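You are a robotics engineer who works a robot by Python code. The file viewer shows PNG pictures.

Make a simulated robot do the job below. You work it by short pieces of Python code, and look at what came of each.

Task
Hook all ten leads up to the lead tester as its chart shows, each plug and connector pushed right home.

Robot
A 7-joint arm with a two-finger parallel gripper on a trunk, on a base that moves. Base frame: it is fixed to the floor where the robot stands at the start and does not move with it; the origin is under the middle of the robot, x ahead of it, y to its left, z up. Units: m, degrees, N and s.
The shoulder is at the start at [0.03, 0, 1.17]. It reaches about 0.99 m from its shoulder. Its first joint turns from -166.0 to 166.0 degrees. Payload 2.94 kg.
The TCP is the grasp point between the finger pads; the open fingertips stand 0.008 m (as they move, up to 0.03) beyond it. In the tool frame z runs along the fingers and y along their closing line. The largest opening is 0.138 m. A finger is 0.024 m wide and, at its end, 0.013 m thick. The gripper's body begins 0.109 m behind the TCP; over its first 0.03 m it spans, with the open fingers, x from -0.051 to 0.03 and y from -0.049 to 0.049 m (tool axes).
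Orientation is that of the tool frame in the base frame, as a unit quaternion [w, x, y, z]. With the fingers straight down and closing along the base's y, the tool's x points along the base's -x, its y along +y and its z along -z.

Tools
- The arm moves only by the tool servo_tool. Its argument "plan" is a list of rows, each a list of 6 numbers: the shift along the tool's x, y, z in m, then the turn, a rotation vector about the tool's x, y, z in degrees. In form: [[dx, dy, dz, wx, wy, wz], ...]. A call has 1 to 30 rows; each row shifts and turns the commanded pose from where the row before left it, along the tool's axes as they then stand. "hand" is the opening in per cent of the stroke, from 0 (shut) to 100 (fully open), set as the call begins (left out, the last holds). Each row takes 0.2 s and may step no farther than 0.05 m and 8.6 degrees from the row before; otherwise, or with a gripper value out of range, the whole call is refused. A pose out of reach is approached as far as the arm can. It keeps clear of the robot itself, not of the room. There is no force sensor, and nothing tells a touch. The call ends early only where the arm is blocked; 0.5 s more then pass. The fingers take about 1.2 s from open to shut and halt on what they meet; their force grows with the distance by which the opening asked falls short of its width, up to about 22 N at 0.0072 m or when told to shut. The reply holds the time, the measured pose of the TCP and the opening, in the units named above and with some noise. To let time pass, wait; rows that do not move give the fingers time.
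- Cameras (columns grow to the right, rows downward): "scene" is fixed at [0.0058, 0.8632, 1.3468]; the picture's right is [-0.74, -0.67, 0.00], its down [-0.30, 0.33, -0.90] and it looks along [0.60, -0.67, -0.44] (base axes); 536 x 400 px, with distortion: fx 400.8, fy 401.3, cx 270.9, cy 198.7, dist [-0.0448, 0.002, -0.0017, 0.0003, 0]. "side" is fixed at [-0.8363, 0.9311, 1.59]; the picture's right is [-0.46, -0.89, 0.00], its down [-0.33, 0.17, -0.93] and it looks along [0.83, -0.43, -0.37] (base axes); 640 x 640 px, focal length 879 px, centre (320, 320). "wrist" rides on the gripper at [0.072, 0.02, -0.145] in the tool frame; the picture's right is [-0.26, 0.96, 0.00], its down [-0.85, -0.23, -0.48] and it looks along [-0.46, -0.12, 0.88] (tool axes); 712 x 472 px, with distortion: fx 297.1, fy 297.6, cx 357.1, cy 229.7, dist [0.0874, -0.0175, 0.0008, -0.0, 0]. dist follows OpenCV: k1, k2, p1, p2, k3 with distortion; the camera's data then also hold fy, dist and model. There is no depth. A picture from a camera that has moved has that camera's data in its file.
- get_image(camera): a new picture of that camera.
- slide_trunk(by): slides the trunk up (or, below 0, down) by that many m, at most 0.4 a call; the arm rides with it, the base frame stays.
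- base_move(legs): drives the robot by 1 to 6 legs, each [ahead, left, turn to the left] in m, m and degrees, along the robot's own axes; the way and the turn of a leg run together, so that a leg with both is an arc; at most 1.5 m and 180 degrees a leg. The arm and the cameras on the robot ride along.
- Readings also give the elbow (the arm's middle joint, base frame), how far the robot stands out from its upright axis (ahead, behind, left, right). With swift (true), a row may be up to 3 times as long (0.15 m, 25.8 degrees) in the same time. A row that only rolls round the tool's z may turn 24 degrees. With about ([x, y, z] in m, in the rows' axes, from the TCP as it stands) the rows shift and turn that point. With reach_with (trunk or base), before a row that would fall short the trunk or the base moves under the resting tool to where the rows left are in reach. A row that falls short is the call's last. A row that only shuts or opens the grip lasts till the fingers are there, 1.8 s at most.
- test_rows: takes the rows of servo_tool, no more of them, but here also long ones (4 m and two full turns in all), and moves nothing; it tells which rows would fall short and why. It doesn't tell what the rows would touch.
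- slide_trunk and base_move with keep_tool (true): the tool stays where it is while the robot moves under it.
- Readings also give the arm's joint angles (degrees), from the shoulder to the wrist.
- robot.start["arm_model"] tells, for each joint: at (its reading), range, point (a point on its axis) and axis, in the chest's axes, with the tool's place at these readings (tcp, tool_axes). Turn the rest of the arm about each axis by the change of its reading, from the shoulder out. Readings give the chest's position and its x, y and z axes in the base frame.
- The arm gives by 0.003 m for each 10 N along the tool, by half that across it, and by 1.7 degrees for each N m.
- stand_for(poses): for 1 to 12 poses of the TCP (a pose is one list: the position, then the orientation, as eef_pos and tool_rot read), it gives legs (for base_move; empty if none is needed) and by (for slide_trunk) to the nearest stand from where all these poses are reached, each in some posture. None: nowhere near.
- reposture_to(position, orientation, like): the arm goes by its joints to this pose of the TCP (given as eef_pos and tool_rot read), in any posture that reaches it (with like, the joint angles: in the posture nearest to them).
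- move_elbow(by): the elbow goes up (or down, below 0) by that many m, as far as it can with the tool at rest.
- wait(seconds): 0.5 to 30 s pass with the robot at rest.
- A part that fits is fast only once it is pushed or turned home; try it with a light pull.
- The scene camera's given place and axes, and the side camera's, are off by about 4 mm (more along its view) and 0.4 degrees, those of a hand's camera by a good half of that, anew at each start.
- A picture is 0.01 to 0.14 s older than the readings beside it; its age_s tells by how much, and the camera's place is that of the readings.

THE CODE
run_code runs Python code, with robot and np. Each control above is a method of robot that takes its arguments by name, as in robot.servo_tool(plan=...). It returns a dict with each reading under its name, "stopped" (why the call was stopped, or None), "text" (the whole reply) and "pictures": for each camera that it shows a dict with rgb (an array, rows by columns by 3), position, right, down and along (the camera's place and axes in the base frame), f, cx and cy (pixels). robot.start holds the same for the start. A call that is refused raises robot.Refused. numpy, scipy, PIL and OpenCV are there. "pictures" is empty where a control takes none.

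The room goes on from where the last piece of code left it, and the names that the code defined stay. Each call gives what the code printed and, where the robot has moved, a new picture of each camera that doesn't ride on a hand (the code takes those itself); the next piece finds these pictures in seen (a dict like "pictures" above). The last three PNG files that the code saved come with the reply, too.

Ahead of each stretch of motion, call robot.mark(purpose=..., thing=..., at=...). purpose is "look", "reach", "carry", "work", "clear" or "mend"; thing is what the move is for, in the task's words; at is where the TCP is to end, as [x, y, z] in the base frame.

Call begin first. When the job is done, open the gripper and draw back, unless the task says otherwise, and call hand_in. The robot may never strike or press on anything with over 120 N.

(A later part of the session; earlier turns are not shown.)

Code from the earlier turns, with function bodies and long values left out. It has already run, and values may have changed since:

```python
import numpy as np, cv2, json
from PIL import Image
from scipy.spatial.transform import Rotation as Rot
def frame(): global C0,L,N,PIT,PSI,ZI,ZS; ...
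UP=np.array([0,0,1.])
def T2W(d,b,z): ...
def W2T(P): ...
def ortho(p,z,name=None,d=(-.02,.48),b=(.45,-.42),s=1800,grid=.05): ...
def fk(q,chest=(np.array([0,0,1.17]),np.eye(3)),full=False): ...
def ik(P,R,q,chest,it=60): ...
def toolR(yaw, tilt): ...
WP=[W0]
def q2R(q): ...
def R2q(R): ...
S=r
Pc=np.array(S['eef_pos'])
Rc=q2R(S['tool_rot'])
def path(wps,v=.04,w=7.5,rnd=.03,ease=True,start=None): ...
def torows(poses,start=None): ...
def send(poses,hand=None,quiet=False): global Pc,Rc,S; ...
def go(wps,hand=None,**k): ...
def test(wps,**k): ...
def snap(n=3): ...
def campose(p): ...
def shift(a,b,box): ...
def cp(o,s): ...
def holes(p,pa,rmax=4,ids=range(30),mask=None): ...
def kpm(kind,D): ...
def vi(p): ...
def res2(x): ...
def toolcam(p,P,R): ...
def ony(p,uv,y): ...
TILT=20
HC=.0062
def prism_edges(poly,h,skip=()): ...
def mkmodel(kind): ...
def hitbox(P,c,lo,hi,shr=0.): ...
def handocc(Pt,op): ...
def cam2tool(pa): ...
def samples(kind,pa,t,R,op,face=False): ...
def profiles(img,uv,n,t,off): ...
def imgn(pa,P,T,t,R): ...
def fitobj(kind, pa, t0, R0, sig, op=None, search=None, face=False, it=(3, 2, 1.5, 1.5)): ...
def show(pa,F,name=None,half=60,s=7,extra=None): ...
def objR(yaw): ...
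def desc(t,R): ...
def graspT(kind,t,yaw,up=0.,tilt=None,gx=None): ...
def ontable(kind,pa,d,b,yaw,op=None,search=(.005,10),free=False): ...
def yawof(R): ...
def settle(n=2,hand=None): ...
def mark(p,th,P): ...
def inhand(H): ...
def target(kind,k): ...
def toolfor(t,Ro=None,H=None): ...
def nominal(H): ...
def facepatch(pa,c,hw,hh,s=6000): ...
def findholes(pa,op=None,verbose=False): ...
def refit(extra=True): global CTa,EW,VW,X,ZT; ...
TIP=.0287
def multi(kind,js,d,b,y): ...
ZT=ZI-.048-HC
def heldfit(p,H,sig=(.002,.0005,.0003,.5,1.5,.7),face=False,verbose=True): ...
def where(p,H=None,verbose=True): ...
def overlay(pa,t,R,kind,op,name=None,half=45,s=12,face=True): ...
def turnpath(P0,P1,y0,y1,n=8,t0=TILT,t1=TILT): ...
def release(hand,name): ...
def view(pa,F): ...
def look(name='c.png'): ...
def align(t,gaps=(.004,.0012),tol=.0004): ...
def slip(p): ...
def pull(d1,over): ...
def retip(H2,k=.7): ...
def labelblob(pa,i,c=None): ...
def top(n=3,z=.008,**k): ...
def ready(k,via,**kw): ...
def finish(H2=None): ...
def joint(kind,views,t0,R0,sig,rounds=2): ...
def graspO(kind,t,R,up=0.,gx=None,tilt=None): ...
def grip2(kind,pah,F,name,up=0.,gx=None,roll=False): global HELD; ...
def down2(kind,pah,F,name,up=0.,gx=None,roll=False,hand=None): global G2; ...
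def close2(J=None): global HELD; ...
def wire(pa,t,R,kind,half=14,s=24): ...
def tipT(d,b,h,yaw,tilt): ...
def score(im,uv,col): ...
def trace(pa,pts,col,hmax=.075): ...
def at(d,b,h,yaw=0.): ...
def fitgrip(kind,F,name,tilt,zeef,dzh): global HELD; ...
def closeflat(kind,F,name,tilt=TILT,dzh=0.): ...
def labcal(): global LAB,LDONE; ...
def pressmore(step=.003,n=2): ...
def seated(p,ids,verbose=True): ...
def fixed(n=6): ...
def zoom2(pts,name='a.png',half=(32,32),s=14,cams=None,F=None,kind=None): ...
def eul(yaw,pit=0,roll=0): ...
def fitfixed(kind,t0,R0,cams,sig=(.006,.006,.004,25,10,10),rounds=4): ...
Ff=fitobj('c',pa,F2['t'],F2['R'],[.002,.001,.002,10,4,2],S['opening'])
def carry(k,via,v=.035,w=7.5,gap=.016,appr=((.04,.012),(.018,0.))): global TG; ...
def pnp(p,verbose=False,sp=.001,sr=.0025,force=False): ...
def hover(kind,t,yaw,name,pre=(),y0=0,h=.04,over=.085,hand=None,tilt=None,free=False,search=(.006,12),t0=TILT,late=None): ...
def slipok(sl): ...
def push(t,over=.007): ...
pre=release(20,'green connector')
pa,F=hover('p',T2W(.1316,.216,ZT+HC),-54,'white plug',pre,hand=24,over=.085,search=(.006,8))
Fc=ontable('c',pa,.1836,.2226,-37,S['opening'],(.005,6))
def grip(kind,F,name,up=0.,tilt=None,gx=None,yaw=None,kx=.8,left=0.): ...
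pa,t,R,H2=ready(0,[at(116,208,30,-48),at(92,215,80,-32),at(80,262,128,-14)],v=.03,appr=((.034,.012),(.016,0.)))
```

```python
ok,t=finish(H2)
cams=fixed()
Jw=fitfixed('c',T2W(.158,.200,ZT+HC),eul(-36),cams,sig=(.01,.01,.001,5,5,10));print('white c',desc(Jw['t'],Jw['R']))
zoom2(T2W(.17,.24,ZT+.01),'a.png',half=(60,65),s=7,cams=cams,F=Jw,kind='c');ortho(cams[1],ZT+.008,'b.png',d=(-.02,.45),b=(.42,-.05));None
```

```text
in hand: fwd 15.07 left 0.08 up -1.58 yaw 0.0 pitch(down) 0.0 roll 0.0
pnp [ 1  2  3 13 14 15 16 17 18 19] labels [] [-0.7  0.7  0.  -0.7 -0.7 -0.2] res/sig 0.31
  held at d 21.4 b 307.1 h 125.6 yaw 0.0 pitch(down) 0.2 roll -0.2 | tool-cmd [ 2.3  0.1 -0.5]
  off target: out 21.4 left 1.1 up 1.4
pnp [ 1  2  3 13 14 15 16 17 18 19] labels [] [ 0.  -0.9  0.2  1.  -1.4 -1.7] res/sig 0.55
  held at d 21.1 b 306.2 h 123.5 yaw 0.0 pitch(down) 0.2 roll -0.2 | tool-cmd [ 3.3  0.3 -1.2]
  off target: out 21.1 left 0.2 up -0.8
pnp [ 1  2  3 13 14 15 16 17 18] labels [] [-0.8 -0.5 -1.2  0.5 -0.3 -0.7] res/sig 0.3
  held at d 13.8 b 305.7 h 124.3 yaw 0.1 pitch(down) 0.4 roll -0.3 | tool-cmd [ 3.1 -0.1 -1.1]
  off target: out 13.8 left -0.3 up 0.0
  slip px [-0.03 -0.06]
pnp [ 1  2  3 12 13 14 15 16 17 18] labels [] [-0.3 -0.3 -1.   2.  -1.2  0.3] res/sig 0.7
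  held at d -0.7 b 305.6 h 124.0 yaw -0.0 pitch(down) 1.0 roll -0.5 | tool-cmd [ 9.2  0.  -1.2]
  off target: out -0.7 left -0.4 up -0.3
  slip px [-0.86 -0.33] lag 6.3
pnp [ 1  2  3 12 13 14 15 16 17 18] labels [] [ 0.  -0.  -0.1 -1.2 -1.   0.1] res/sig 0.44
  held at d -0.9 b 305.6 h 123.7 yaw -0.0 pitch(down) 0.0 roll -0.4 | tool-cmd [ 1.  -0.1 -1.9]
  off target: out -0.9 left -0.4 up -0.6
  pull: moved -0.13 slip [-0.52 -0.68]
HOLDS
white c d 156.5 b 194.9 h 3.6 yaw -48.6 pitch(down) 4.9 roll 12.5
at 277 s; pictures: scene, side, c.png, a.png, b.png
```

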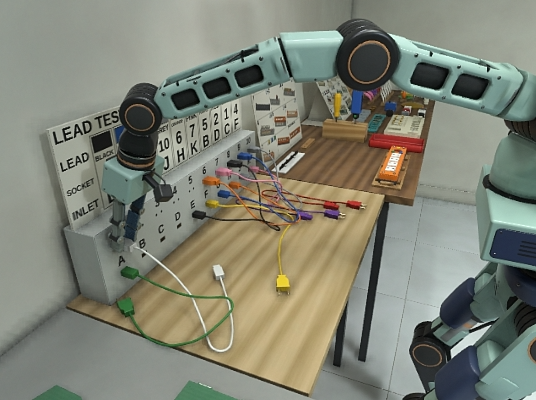

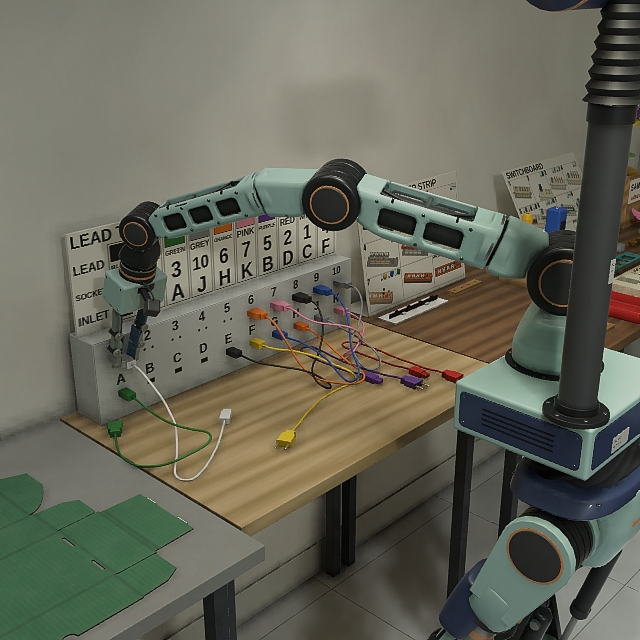

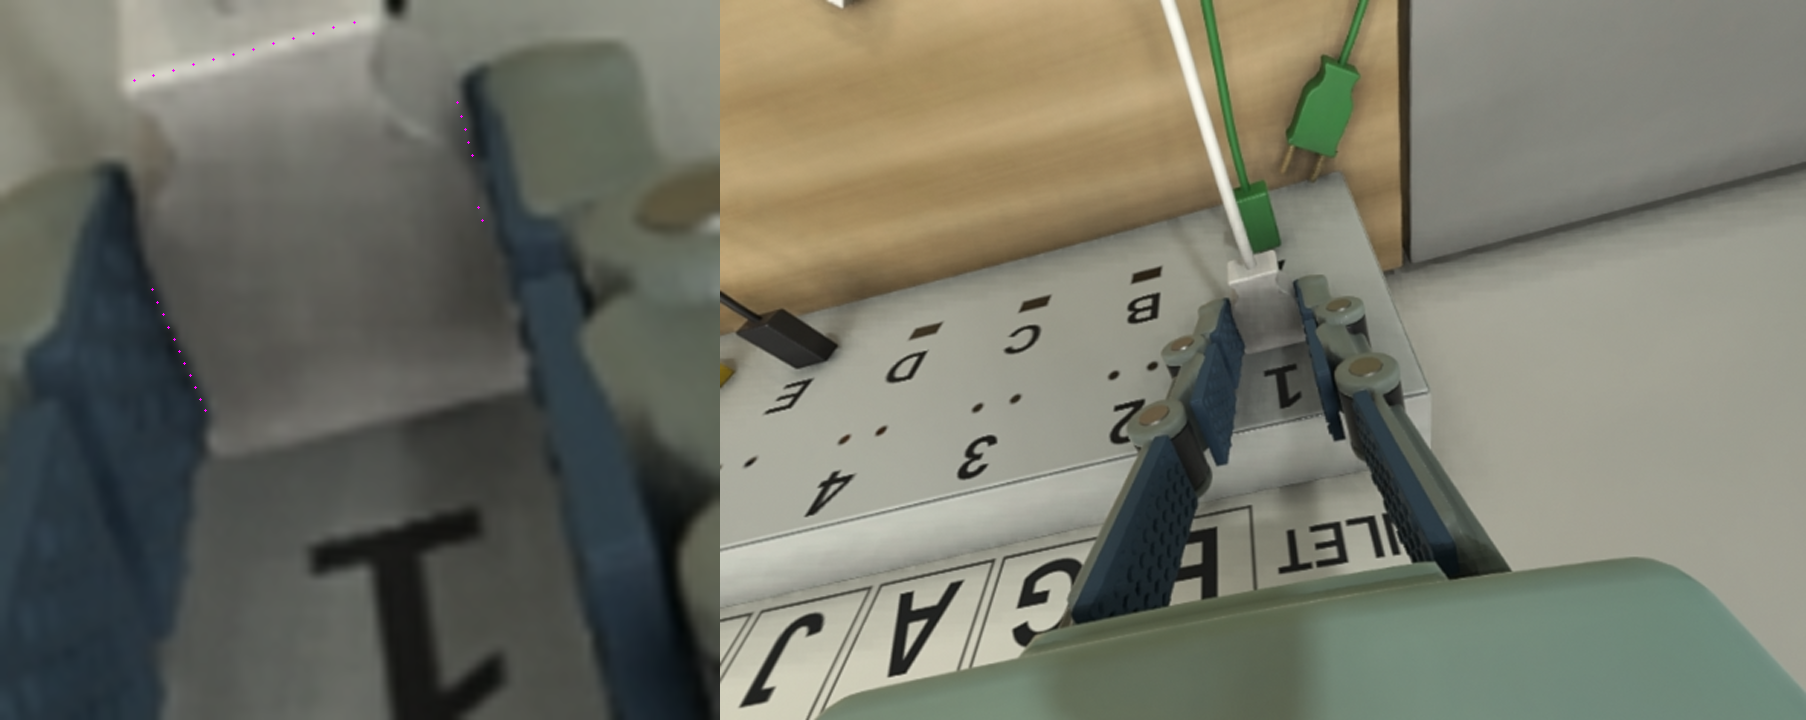

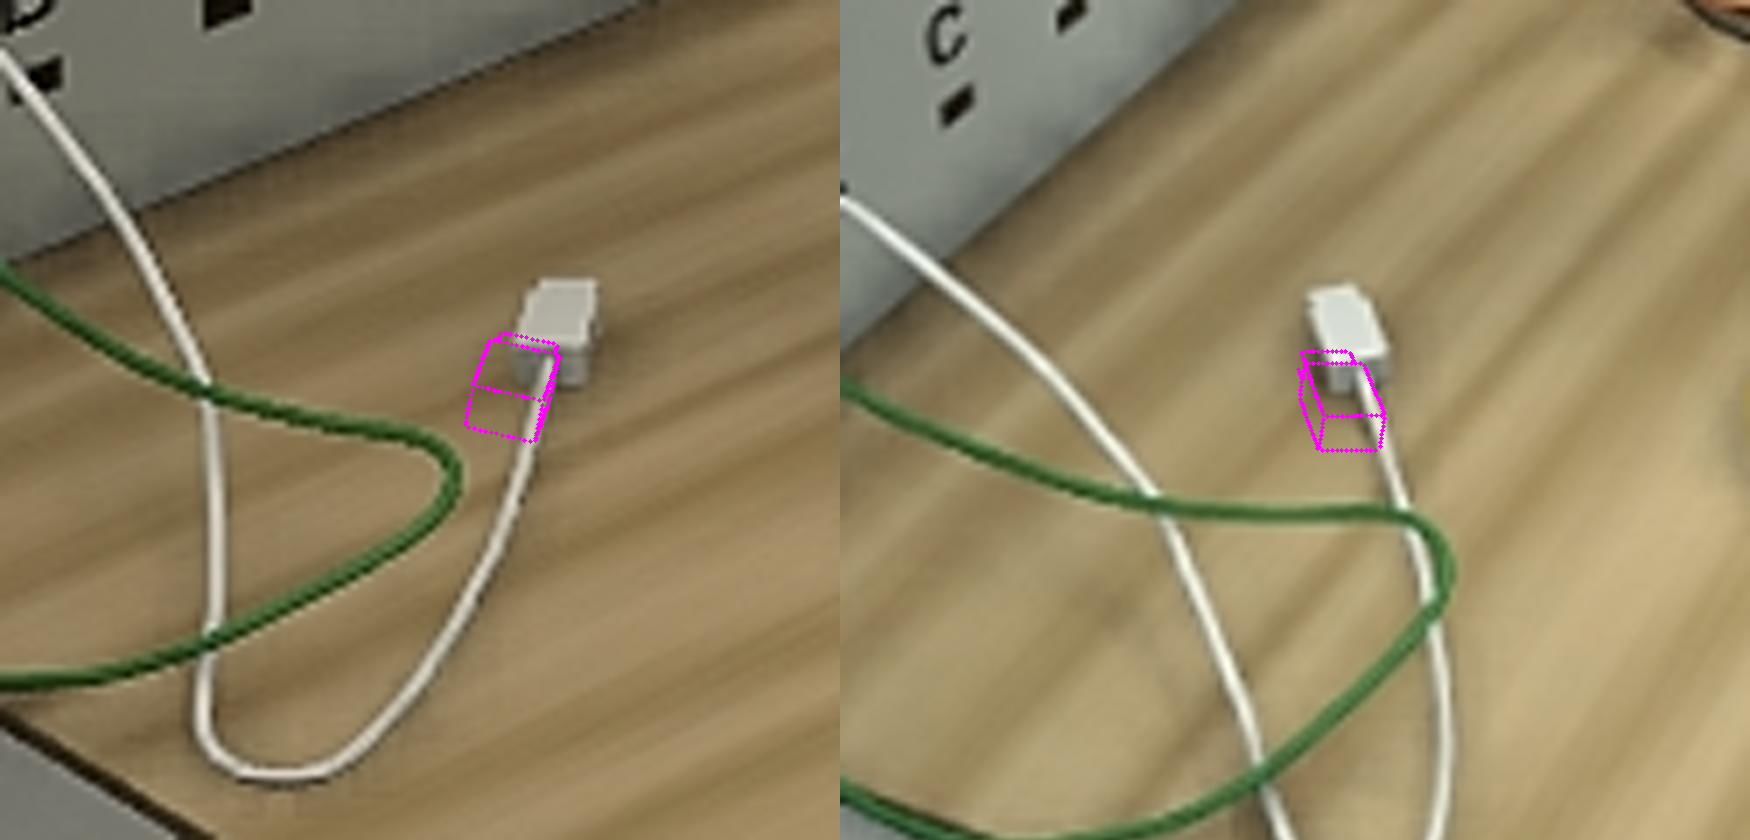

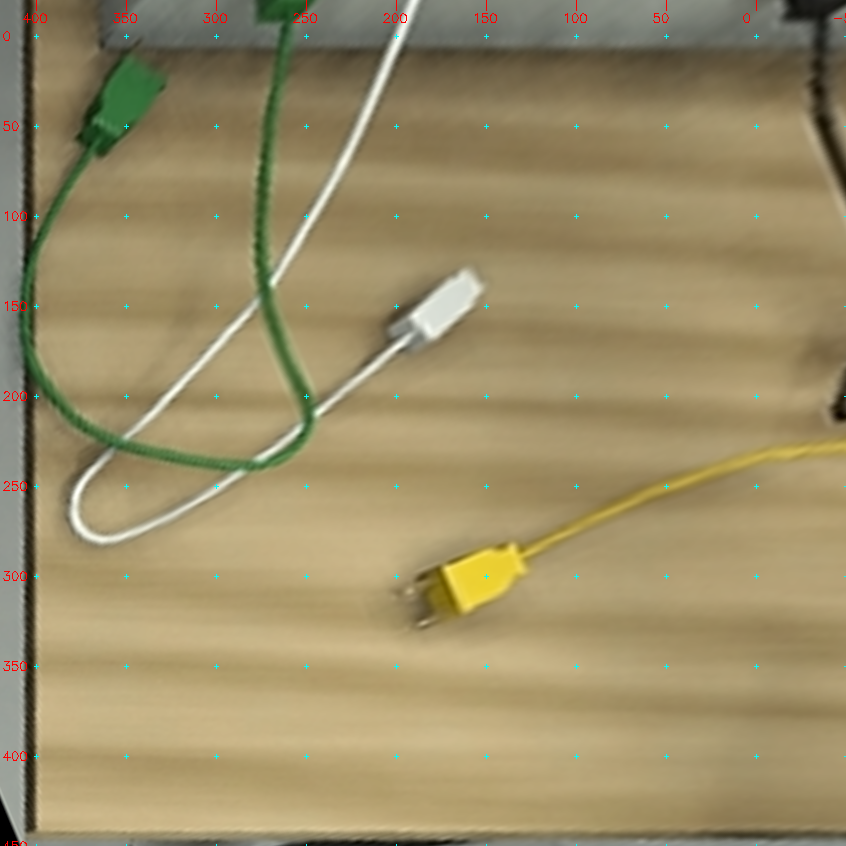

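```python
Jw=fitfixed('c',T2W(.145,.168,ZT+HC),eul(-48),cams,sig=(.01,.01,.001,5,5,10));print('white c',desc(Jw['t'],Jw['R']))
q=W2T(Jw['t']);assert abs(q[0]-.145)<.008 and abs(q[1]-.168)<.008
mark('clear','white plug',Pc-N*.02+UP*.04)
send([(Pc,Rc)],hand=25,quiet=True)
pre=[(Pc-N*.008+UP*.022,Rc),(Pc-N*.03+UP*.035-L*.045,toolR(-6,20))]
pa,F=hover('c',T2W(q[0],q[1],ZT+HC),yawof(Jw['R']),'white connector',pre,y0=-6,hand=21,over=.085,search=(.006,8));labcal()
```

```text
white c d 145.0 b 169.2 h 7.3 yaw -48.2 pitch(down) -1.0 roll 0.7
t 279.9 at dbz [162.6 188.8 852.4] err dbz [ 1.7 -2.7 -2.1] rot [-0.12  0.04  0.01] open 0.0289 q [-44.9, 58.8, -27.4, 83.8, 6.1, 36.6, 74.0] 
white connector d 143.8 b 168.6 h 6.3 yaw -48.7 pitch(down) -0.0 roll -0.1 0.2 146 holes 2
proud -0.3570732589943324 px rms 0.082 {0: 3, 1: 5, 2: 24, 3: 37, 4: 30, 5: 22, 6: 37, 7: 38, 8: 27, 9: 19, 10: 6, 11: 5, 12: 8, 13: 15, 14: 12, 15: 17, 16: 11, 17: 19, 18: 15, 19: 12}
at 280 s; pictures: scene, side, a.png
```

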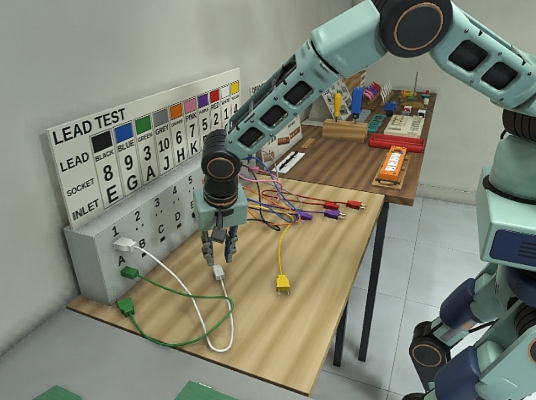

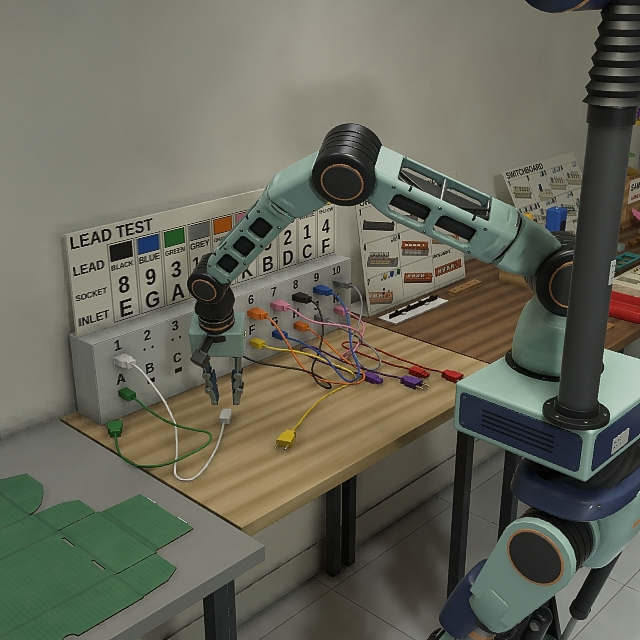

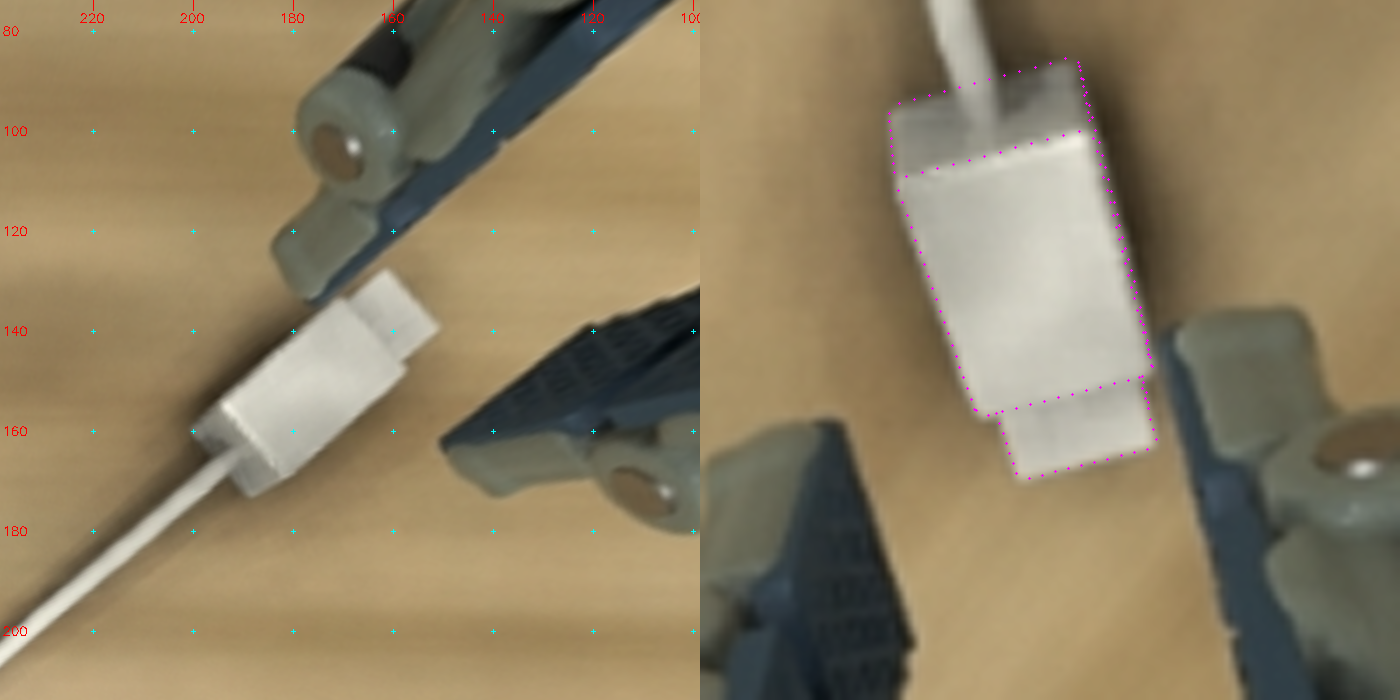

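```python
pa,F2=grip('c',F,'white connector')
Hi=HELD['t']-[0,0,TIP];assert abs(Hi[1])<.0012
pa,t,R,H2=ready(2,[at(136,165,30,-44),at(100,167,66,-15)],v=.03)
```

```text
hover err [ 0.4834 -3.4779 -1.7946] 2
down: off [1.  2.5 1.1]
t 281.7 at dbz [160.8 191.1 813.9] err dbz [ 1.4 -0.2 -0.3] rot [-0.16  0.03 -0.01] open 0.0201 q [-44.5, 63.7, -26.7, 81.2, 7.0, 35.0, 75.4] 
pnp [1 2] labels [] [ 0.7  0.8 -0.2  0.3 -1.2 -0.8] res/sig 0.06
z cam/eef/cmd [-1.6 -0.3  0. ] free-height fit [-0.53  0.13  0.62  0.02 -0.17  0.02]
gripped d 143.2 b 168.2 h 6.3 yaw -48.4 pitch(down) -0.4 roll 0.0 0.27 80 in hand: fwd 18.21 left 0.34 up 0.61 yaw 0.2 pitch(down) -0.4 roll 0.2
t 283.9 at dbz [ 51.2 169.7 860.9] err dbz [ 2.7 -0.4 -2.4] rot [-0.25  0.21  0.22] open 0.0201 q [-18.1, 59.6, -2.9, 72.2, -6.4, 29.4, 21.7] 
pnp [ 1 12 13 14 15 18 19] labels [] [-1.8  0.2  0.1  0.7 -0.2  0. ] res/sig 0.31
  held at d 26.6 b 168.2 h 51.7 yaw 0.3 pitch(down) 0.3 roll -0.1 | tool-cmd [ 3.3 -1.9 -2.4]
  off target: out 26.6 left -1.8 up -2.5
pnp [ 1 12 13 14 15 18 19] labels [] [-1.8  0.2  0.1  0.7 -0.2  0. ] res/sig 0.31
d 26.1 b 168.2 h 51.7 yaw -0.2 pitch(down) 1.5 roll -0.1 0.16 68 | in hand: fwd 18.68 left 0.33 up 0.63 yaw -0.5 pitch(down) 1.3 roll -0.0
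at 284 s; pictures: scene, side, b.png, c.png
```

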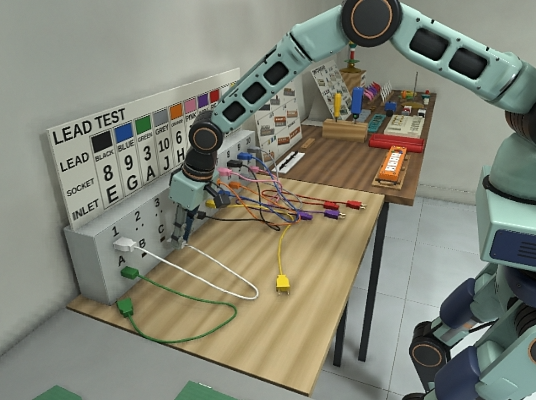

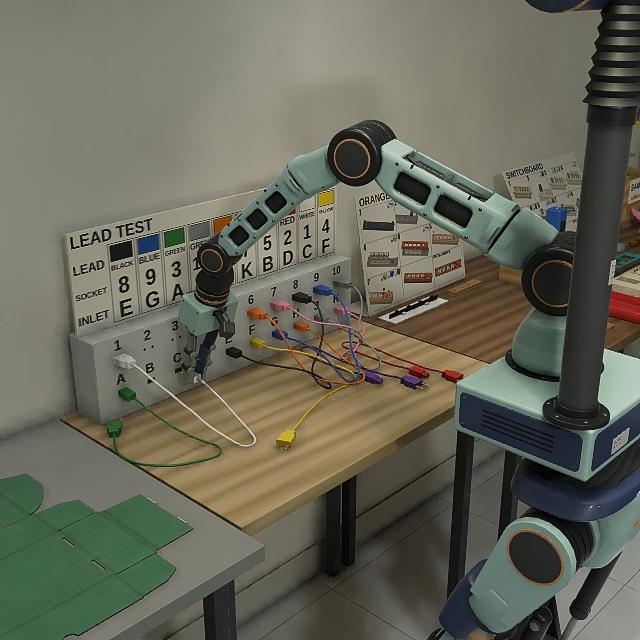

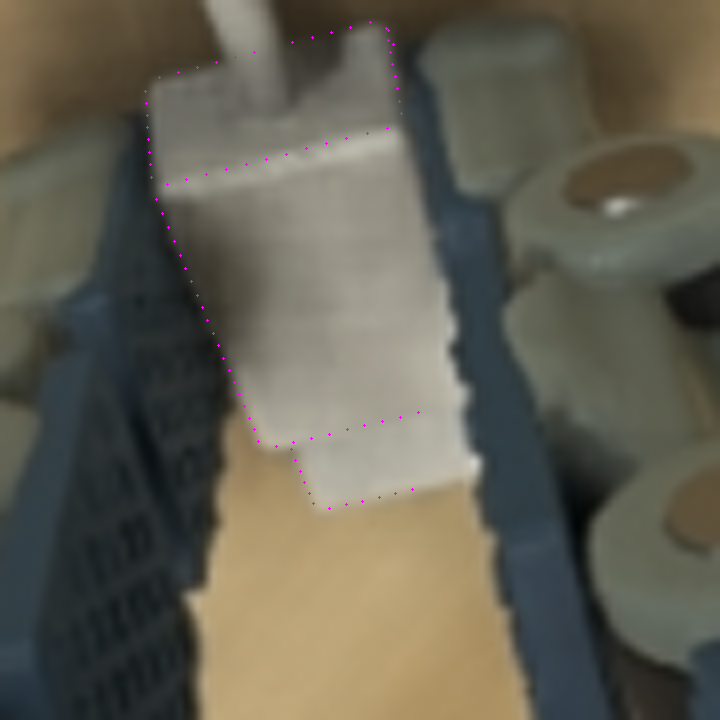

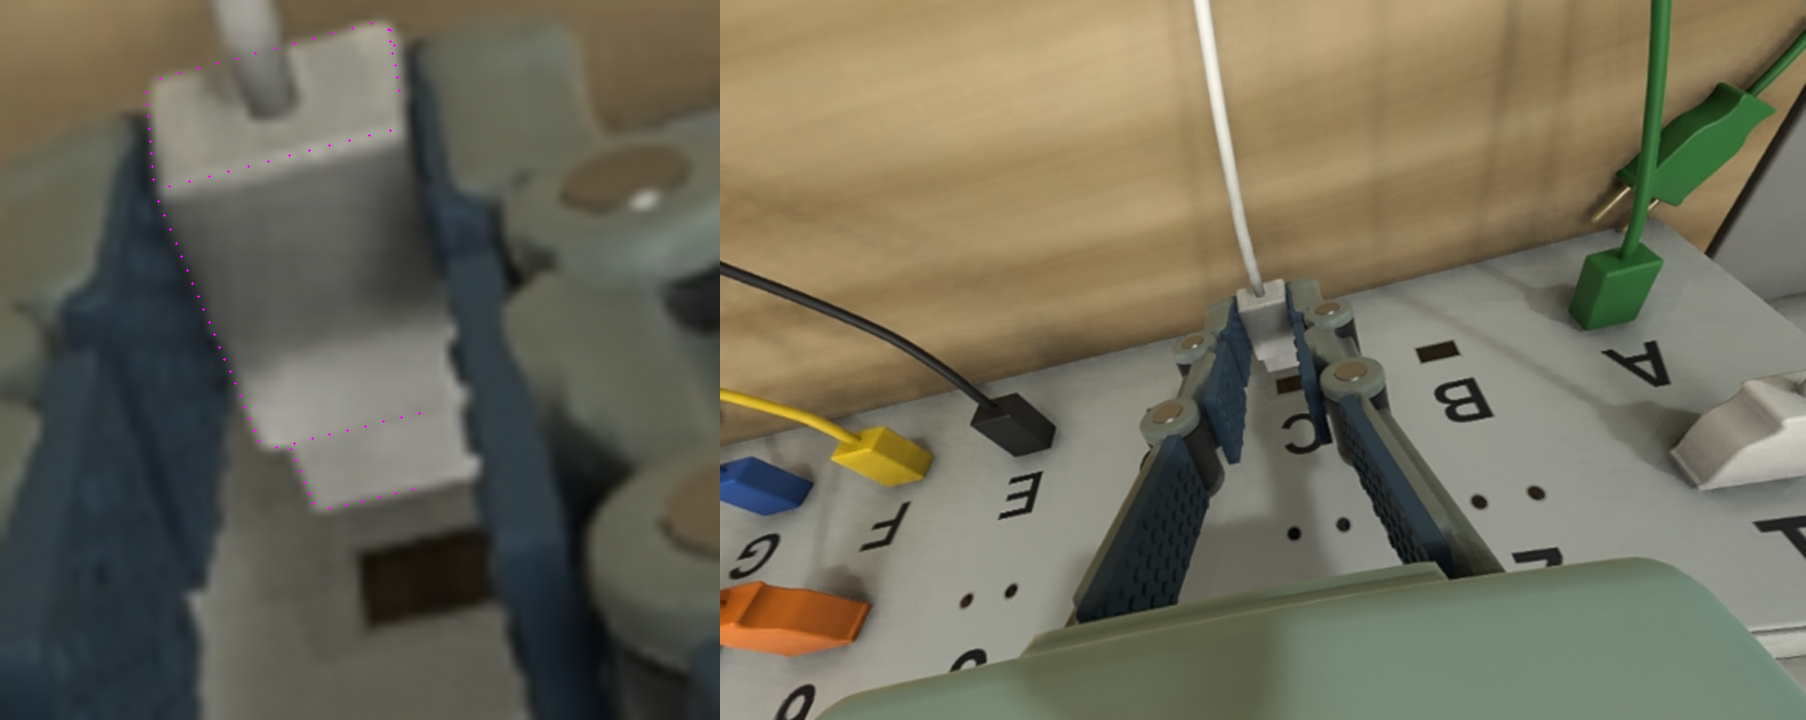

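```python
ok,t=finish(H2)
cams=fixed();pa=pnp(WP[-1])[0]
Jg=fitfixed('p',T2W(.022,.342,ZT+HC),eul(-28),cams,sig=(.01,.01,.002,10,5,10));print('green p',desc(Jg['t'],Jg['R']))
Jg=joint('p',[(pa,S['opening'])]+[(c,None) for c in cams],Jg['t'],Jg['R'],[.004,.004,.002,10,5,6],rounds=3);print('green p',desc(Jg['t'],Jg['R']))
zoom2(T2W(.05,.34,ZT+.02),'a.png',half=(36,40),s=11,cams=cams,F=Jg,kind='p');overlay(pa,Jg['t'],Jg['R'],'p',S['opening'],'b.png',half=70,s=6,face=False);None
```

```text
pnp [ 1 12 13 14 15 18 19] labels [] [ 0.4 -0.3 -1.1  0.4  0.1 -1.1] res/sig 0.65
  held at d 17.4 b 170.5 h 55.0 yaw 0.3 pitch(down) 0.2 roll -0.1 | tool-cmd [ 4.5 -1.4 -1.5]
  off target: out 17.4 left 0.5 up 0.8
pnp [ 1  2  3 12 13 14 15 18 19] labels [] [-0.4  1.3 -0.3  0.2 -0.1  0.2] res/sig 16.09
  held at d 13.7 b 170.4 h 54.2 yaw 0.3 pitch(down) 0.3 roll -0.1 | tool-cmd [ 4.  -1.  -1.5]
  off target: out 13.7 left 0.4 up 0.0
pnp [ 1  3 12 13 14 15 18 19] labels [] [-0.7 -0.6  0.2 -0.1 -0.1 -0.3] res/sig 0.9
  held at d 8.4 b 170.1 h 53.9 yaw 0.1 pitch(down) 0.4 roll -0.2 | tool-cmd [ 4.5 -0.8 -1.8]
  off target: out 8.4 left 0.1 up -0.3
  slip px [-0.1  -0.05]
pnp [ 1  3 12 13 14 15 17 18 19] labels [] [ 0.3  0.3 -0.4 -1.1 -1.5  2. ] res/sig 0.75
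  held at d -0.3 b 170.0 h 54.0 yaw 0.2 pitch(down) 1.2 roll -0.3 | tool-cmd [10.2 -0.8 -1.3]
  off target: out -0.3 left 0.0 up -0.2
  slip px [-0.15 -0.05] lag 6.7
pnp [ 1  3 12 13 14 15 17 18 19] labels [] [-0.7 -0.6  0.5  0.6 -1.  -0.6] res/sig 0.63
  held at d -0.3 b 170.0 h 53.9 yaw 0.2 pitch(down) 0.2 roll -0.1 | tool-cmd [ 1.7 -0.9 -1.9]
  off target: out -0.3 left 0.0 up -0.3
  pull: moved -0.0 slip [-0.1  -0.02]
HOLDS
green p d 21.9 b 343.0 h 8.5 yaw -34.7 pitch(down) -3.0 roll -1.4
green p d 21.3 b 342.5 h 8.1 yaw -34.9 pitch(down) -3.3 roll -0.7
at 289 s; pictures: scene, side, c.png, a.png, b.png
```

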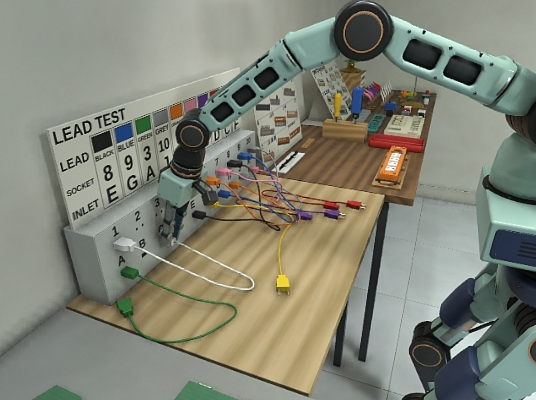

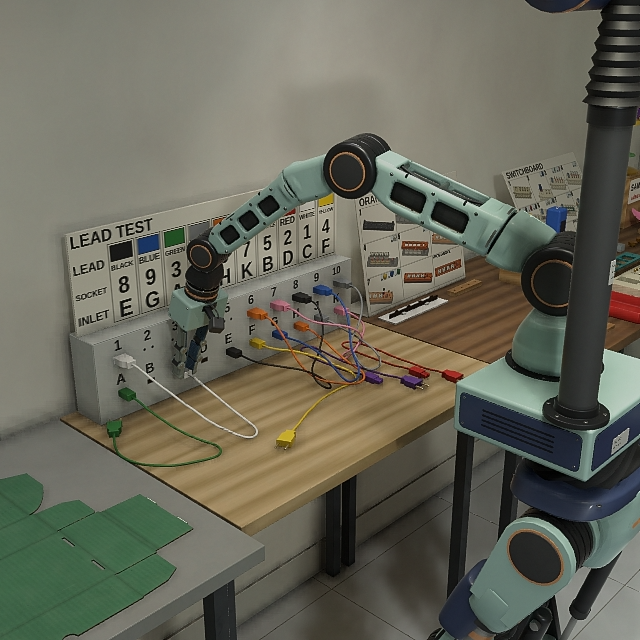

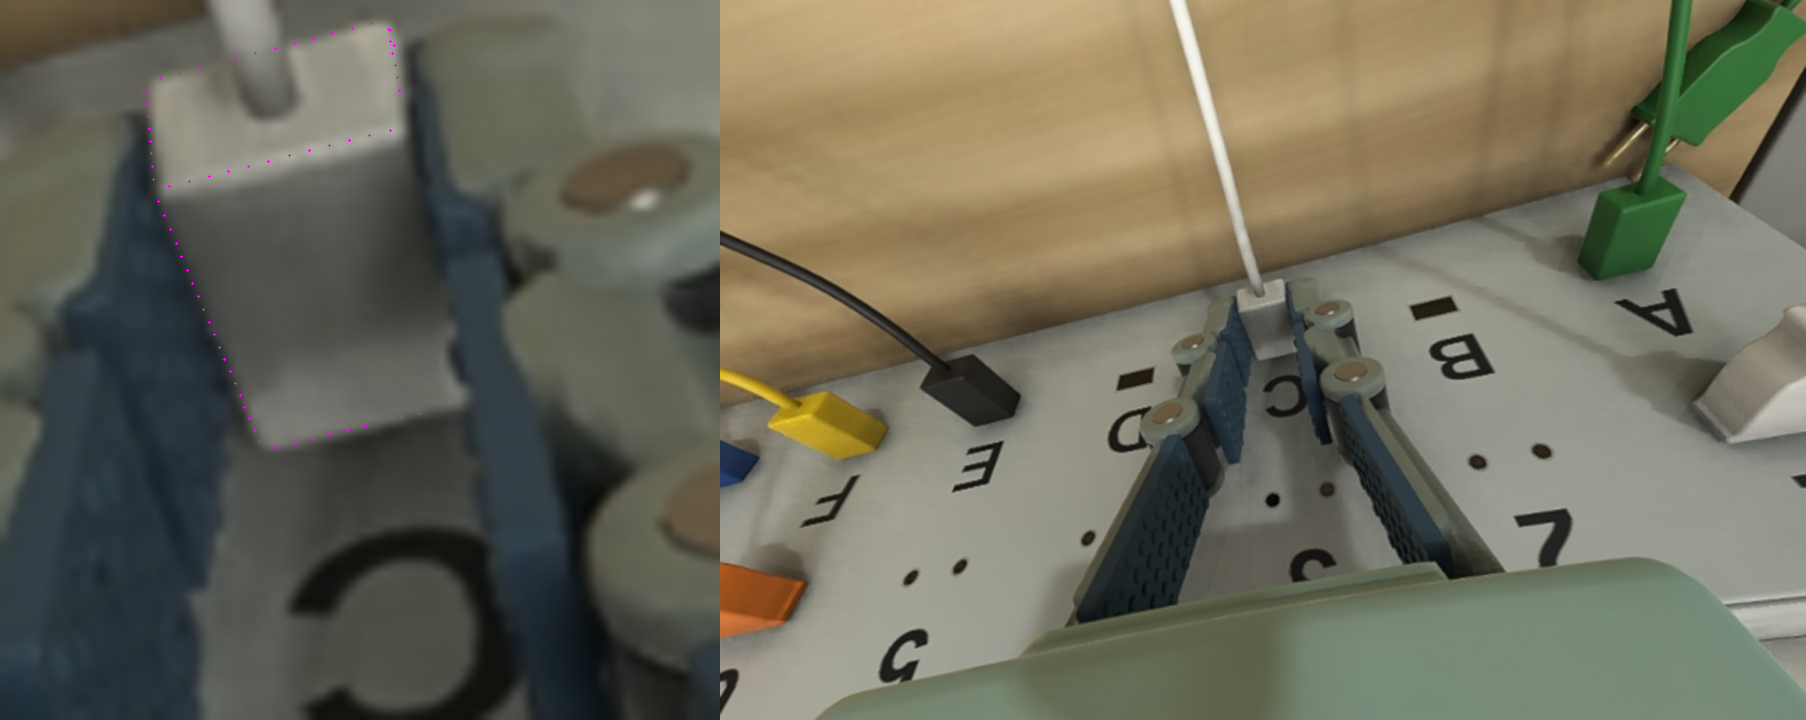

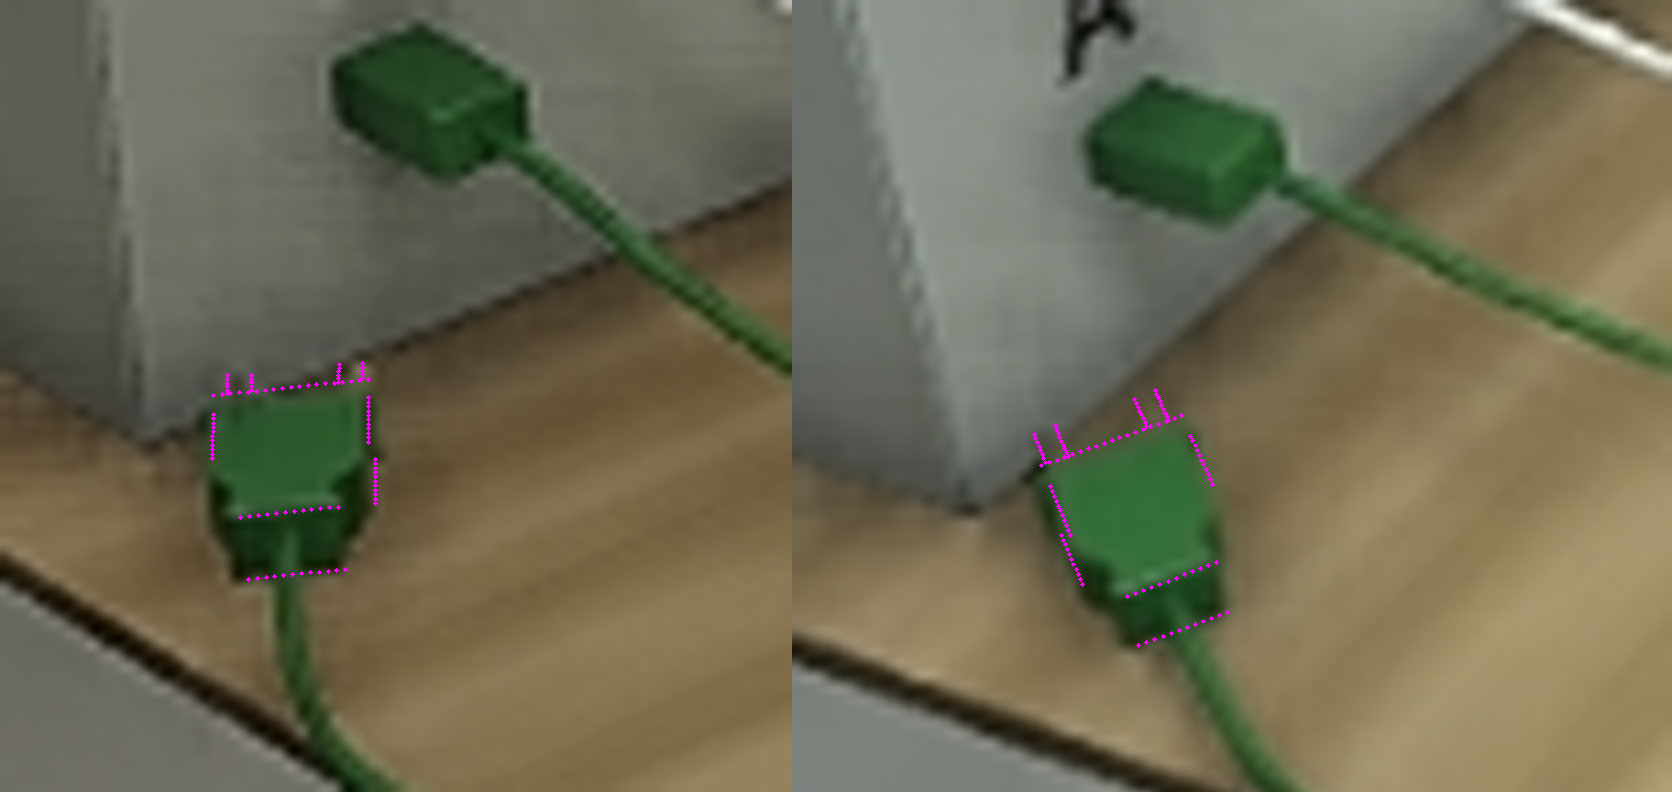

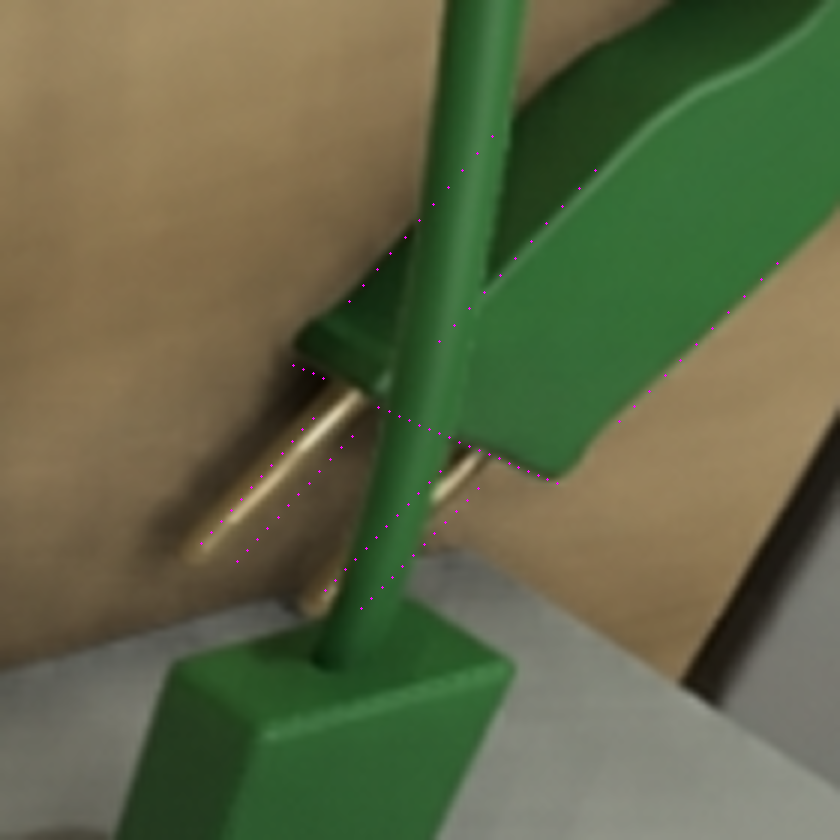

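```python
pre=release(20,'white connector')
pre=pre+[tipT(.065,.235,.155,-10,20)]
pa,F=hover('p',T2W(.0215,.3425,ZT+HC),-33,'green plug',pre,y0=-10,hand=26,over=.15,search=(.005,8))
Ff=fitobj('p',pa,F['t'],F['R'],[.003,.003,.002,6,6,4],S['opening']);print('free',desc(Ff['t'],Ff['R']),Ff['rms'])
pa_,o=seated(WP[-1],[('c',0),('p',0),('c',2)])
```

```text
would fall short: row 4, 5 (row 4: the arm is stretched; short by 0.023 m and 4.0 degrees; no clear posture reaches the last pose from here; it does with the base 0.1 m ahead and 0.0 to the left; it does with the tool turned by [27.0, -7.0, 10.0] degrees about the base axes; with reach_with the robot looks for a place from which the rows are in reach)
Traceback (most recent call last):
  File "code120", line 3, in <module>
    pa,F=hover('p',T2W(.0215,.3425,ZT+HC),-33,'green plug',pre,y0=-10,hand=26,over=.15,search=(.005,8))
         ~~~~~^^^^^^^^^^^^^^^^^^^^^^^^^^^^^^^^^^^^^^^^^^^^^^^^^^^^^^^^^^^^^^^^^^^^^^^^^^^^^^^^^^^^^^^^^
  File "code102", line 11, in hover
    if 'every row' not in tr: print(tr);raise RuntimeError('reach')
                                        ^^^^^^^^^^^^^^^^^^^^^^^^^^^
RuntimeError: reach
at 290 s; pictures: scene, side
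```

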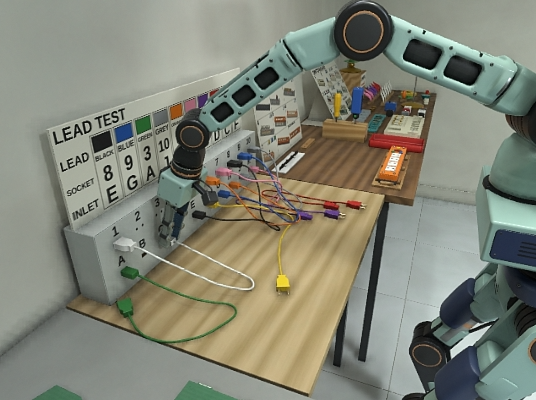

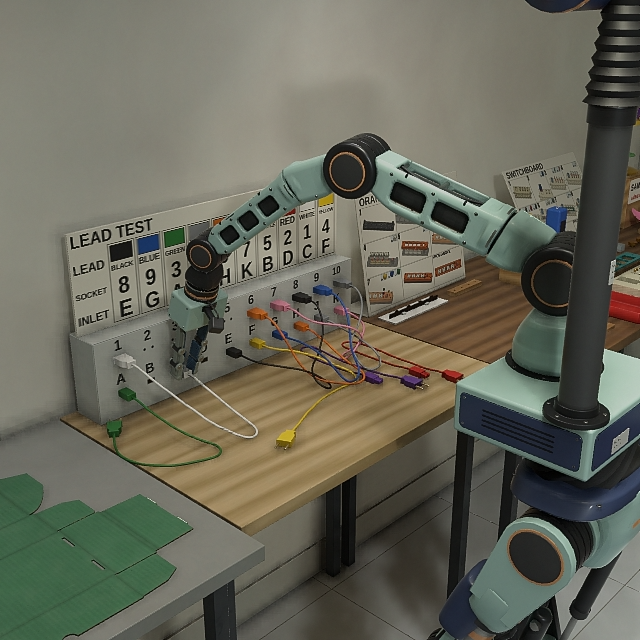

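```python
print(W2T(np.array([*S['robot x, y, heading'][:2],0])),np.degrees(PSI),S['robot x, y, heading'])
tg=T2W(.0215,.3425,ZT+HC)
for tl,yw in[(20,-33),(35,-33),(45,-33),(50,-33),(35,-25),(45,-25),(40,-20)]:
    G,RG=graspT('p',tg,yw,tilt=tl,gx=.014)
    wps=[(Pc-N*.06+UP*.1,Rc),(G-RG[:,2]*.14+UP*.03,RG),(G-RG[:,2]*.04,RG),(G+RG[:,2]*.004,RG)]
    print(tl,yw,robot.test_rows(plan=torows(wps))['text'][:130])
def R2q(R): q=Rot.from_matrix(R).as_quat();return [q[3],*q[:3]]
G,RG=graspT('p',tg,-33)
print(robot.stand_for(poses=[[*map(float,G),*map(float,R2q(RG))],[*map(float,G+UP*.15),*map(float,R2q(RG))]])['text'])
```

```text
[ 0.7612 -0.006   0.    ] 18.923782913135273 [0.0708, 0.0206, 18.8]
20 -33 would fall short: row 2, 3, 4 (row 2: the arm is stretched; short by 0.01 m and 1.0 degrees; no clear posture reaches the last pos
35 -33 would fall short: row 4 (row 4: the arm is stretched; short by 0.039 m and 0.0 degrees; the last pose is in reach with the trunk m
45 -33 would fall short: row 4 (row 4: the arm is stretched; short by 0.02 m and 0.0 degrees; the last pose is in reach with the trunk mo
50 -33 would fall short: row 4 (row 4: the arm is stretched; short by 0.023 m and 0.0 degrees; the last pose is in reach with the trunk m
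35 -25 every row is in reach
45 -25 every row is in reach
40 -20 every row is in reach
legs: [[0.15, 0.15, 0.0]]
by: 0.0
at 290 s; pictures: scene, side
```

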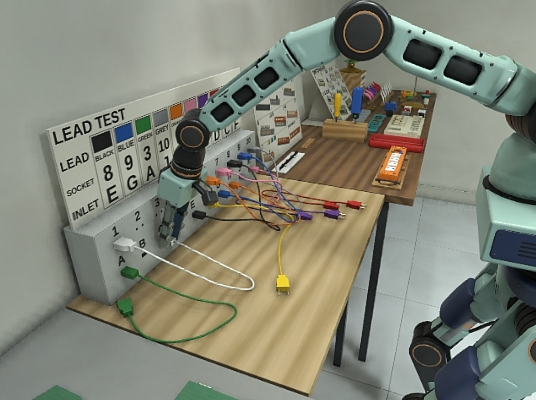

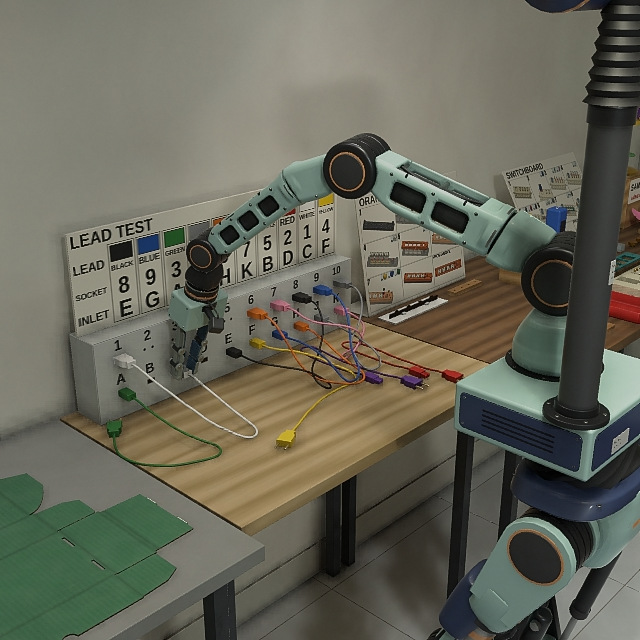

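```python
G,RG=graspT('p',tg,-23,tilt=40,gx=.0135)
wps=[(Pc-N*.008+UP*.025,Rc),(Pc-N*.045+UP*.075,toolR(-2,24)),tipT(.115,.25,.15,-10,32),tipT(.125,.355,.125,-20,39),(G-RG[:,2]*.075+UP*.012,RG),(G-RG[:,2]*.032+UP*.008,RG)]
tr=robot.test_rows(plan=torows(wps+[(G+RG[:,2]*.006,RG)]))['text'];print(tr);assert 'every row' in tr
mark('reach','green plug',G)
send(path(wps),28);settle(1)
w=snap(3);pa,n=pnp(w,True)
F=ontable('p',pa,.0215,.3425,-33,S['opening'],(.005,8));print(desc(F['t'],F['R']),F['rms'],F['n']);view(pa,F)
Ff=fitobj('p',pa,F['t'],F['R'],[.003,.003,.002,6,6,4],S['opening']);print('free',desc(Ff['t'],Ff['R']),Ff['rms'])
pa_,o=seated(WP[-1],[('c',0),('c',2)])
Image.fromarray(cv2.resize(w['rgb'],(1424,944),interpolation=cv2.INTER_CUBIC)).save('b.png')
```

```text
every row is in reach
t 292.7 at dbz [ 69.8 363.  843.5] err dbz [ 0.9 -0.7 -2. ] rot [-0.14  0.13  0.12] open 0.038 q [-55.3, 80.4, -36.1, 49.4, -4.3, 40.7, 77.8] 
pnp [16 17 18 19] labels [3, 5, 6, 7, 8, 14, 17, 18] [ 0.3 -0.4 -0.6  0.9  0.3  0.3] res/sig 0.75
d 21.1 b 342.7 h 6.2 yaw -35.6 pitch(down) -0.0 roll 0.1 0.22 93
free d 22.4 b 343.4 h 7.1 yaw -35.0 pitch(down) 0.1 roll 1.5 0.19
c 0 d 1.1 b 306.1 h 54.1 yaw -0.1 pitch(down) -0.4 roll -0.2 0.17 70
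c 2 d -0.4 b 170.0 h 54.2 yaw -0.0 pitch(down) -0.0 roll 0.0 0.57 20
at 293 s; pictures: scene, side, a.png, b.png
```

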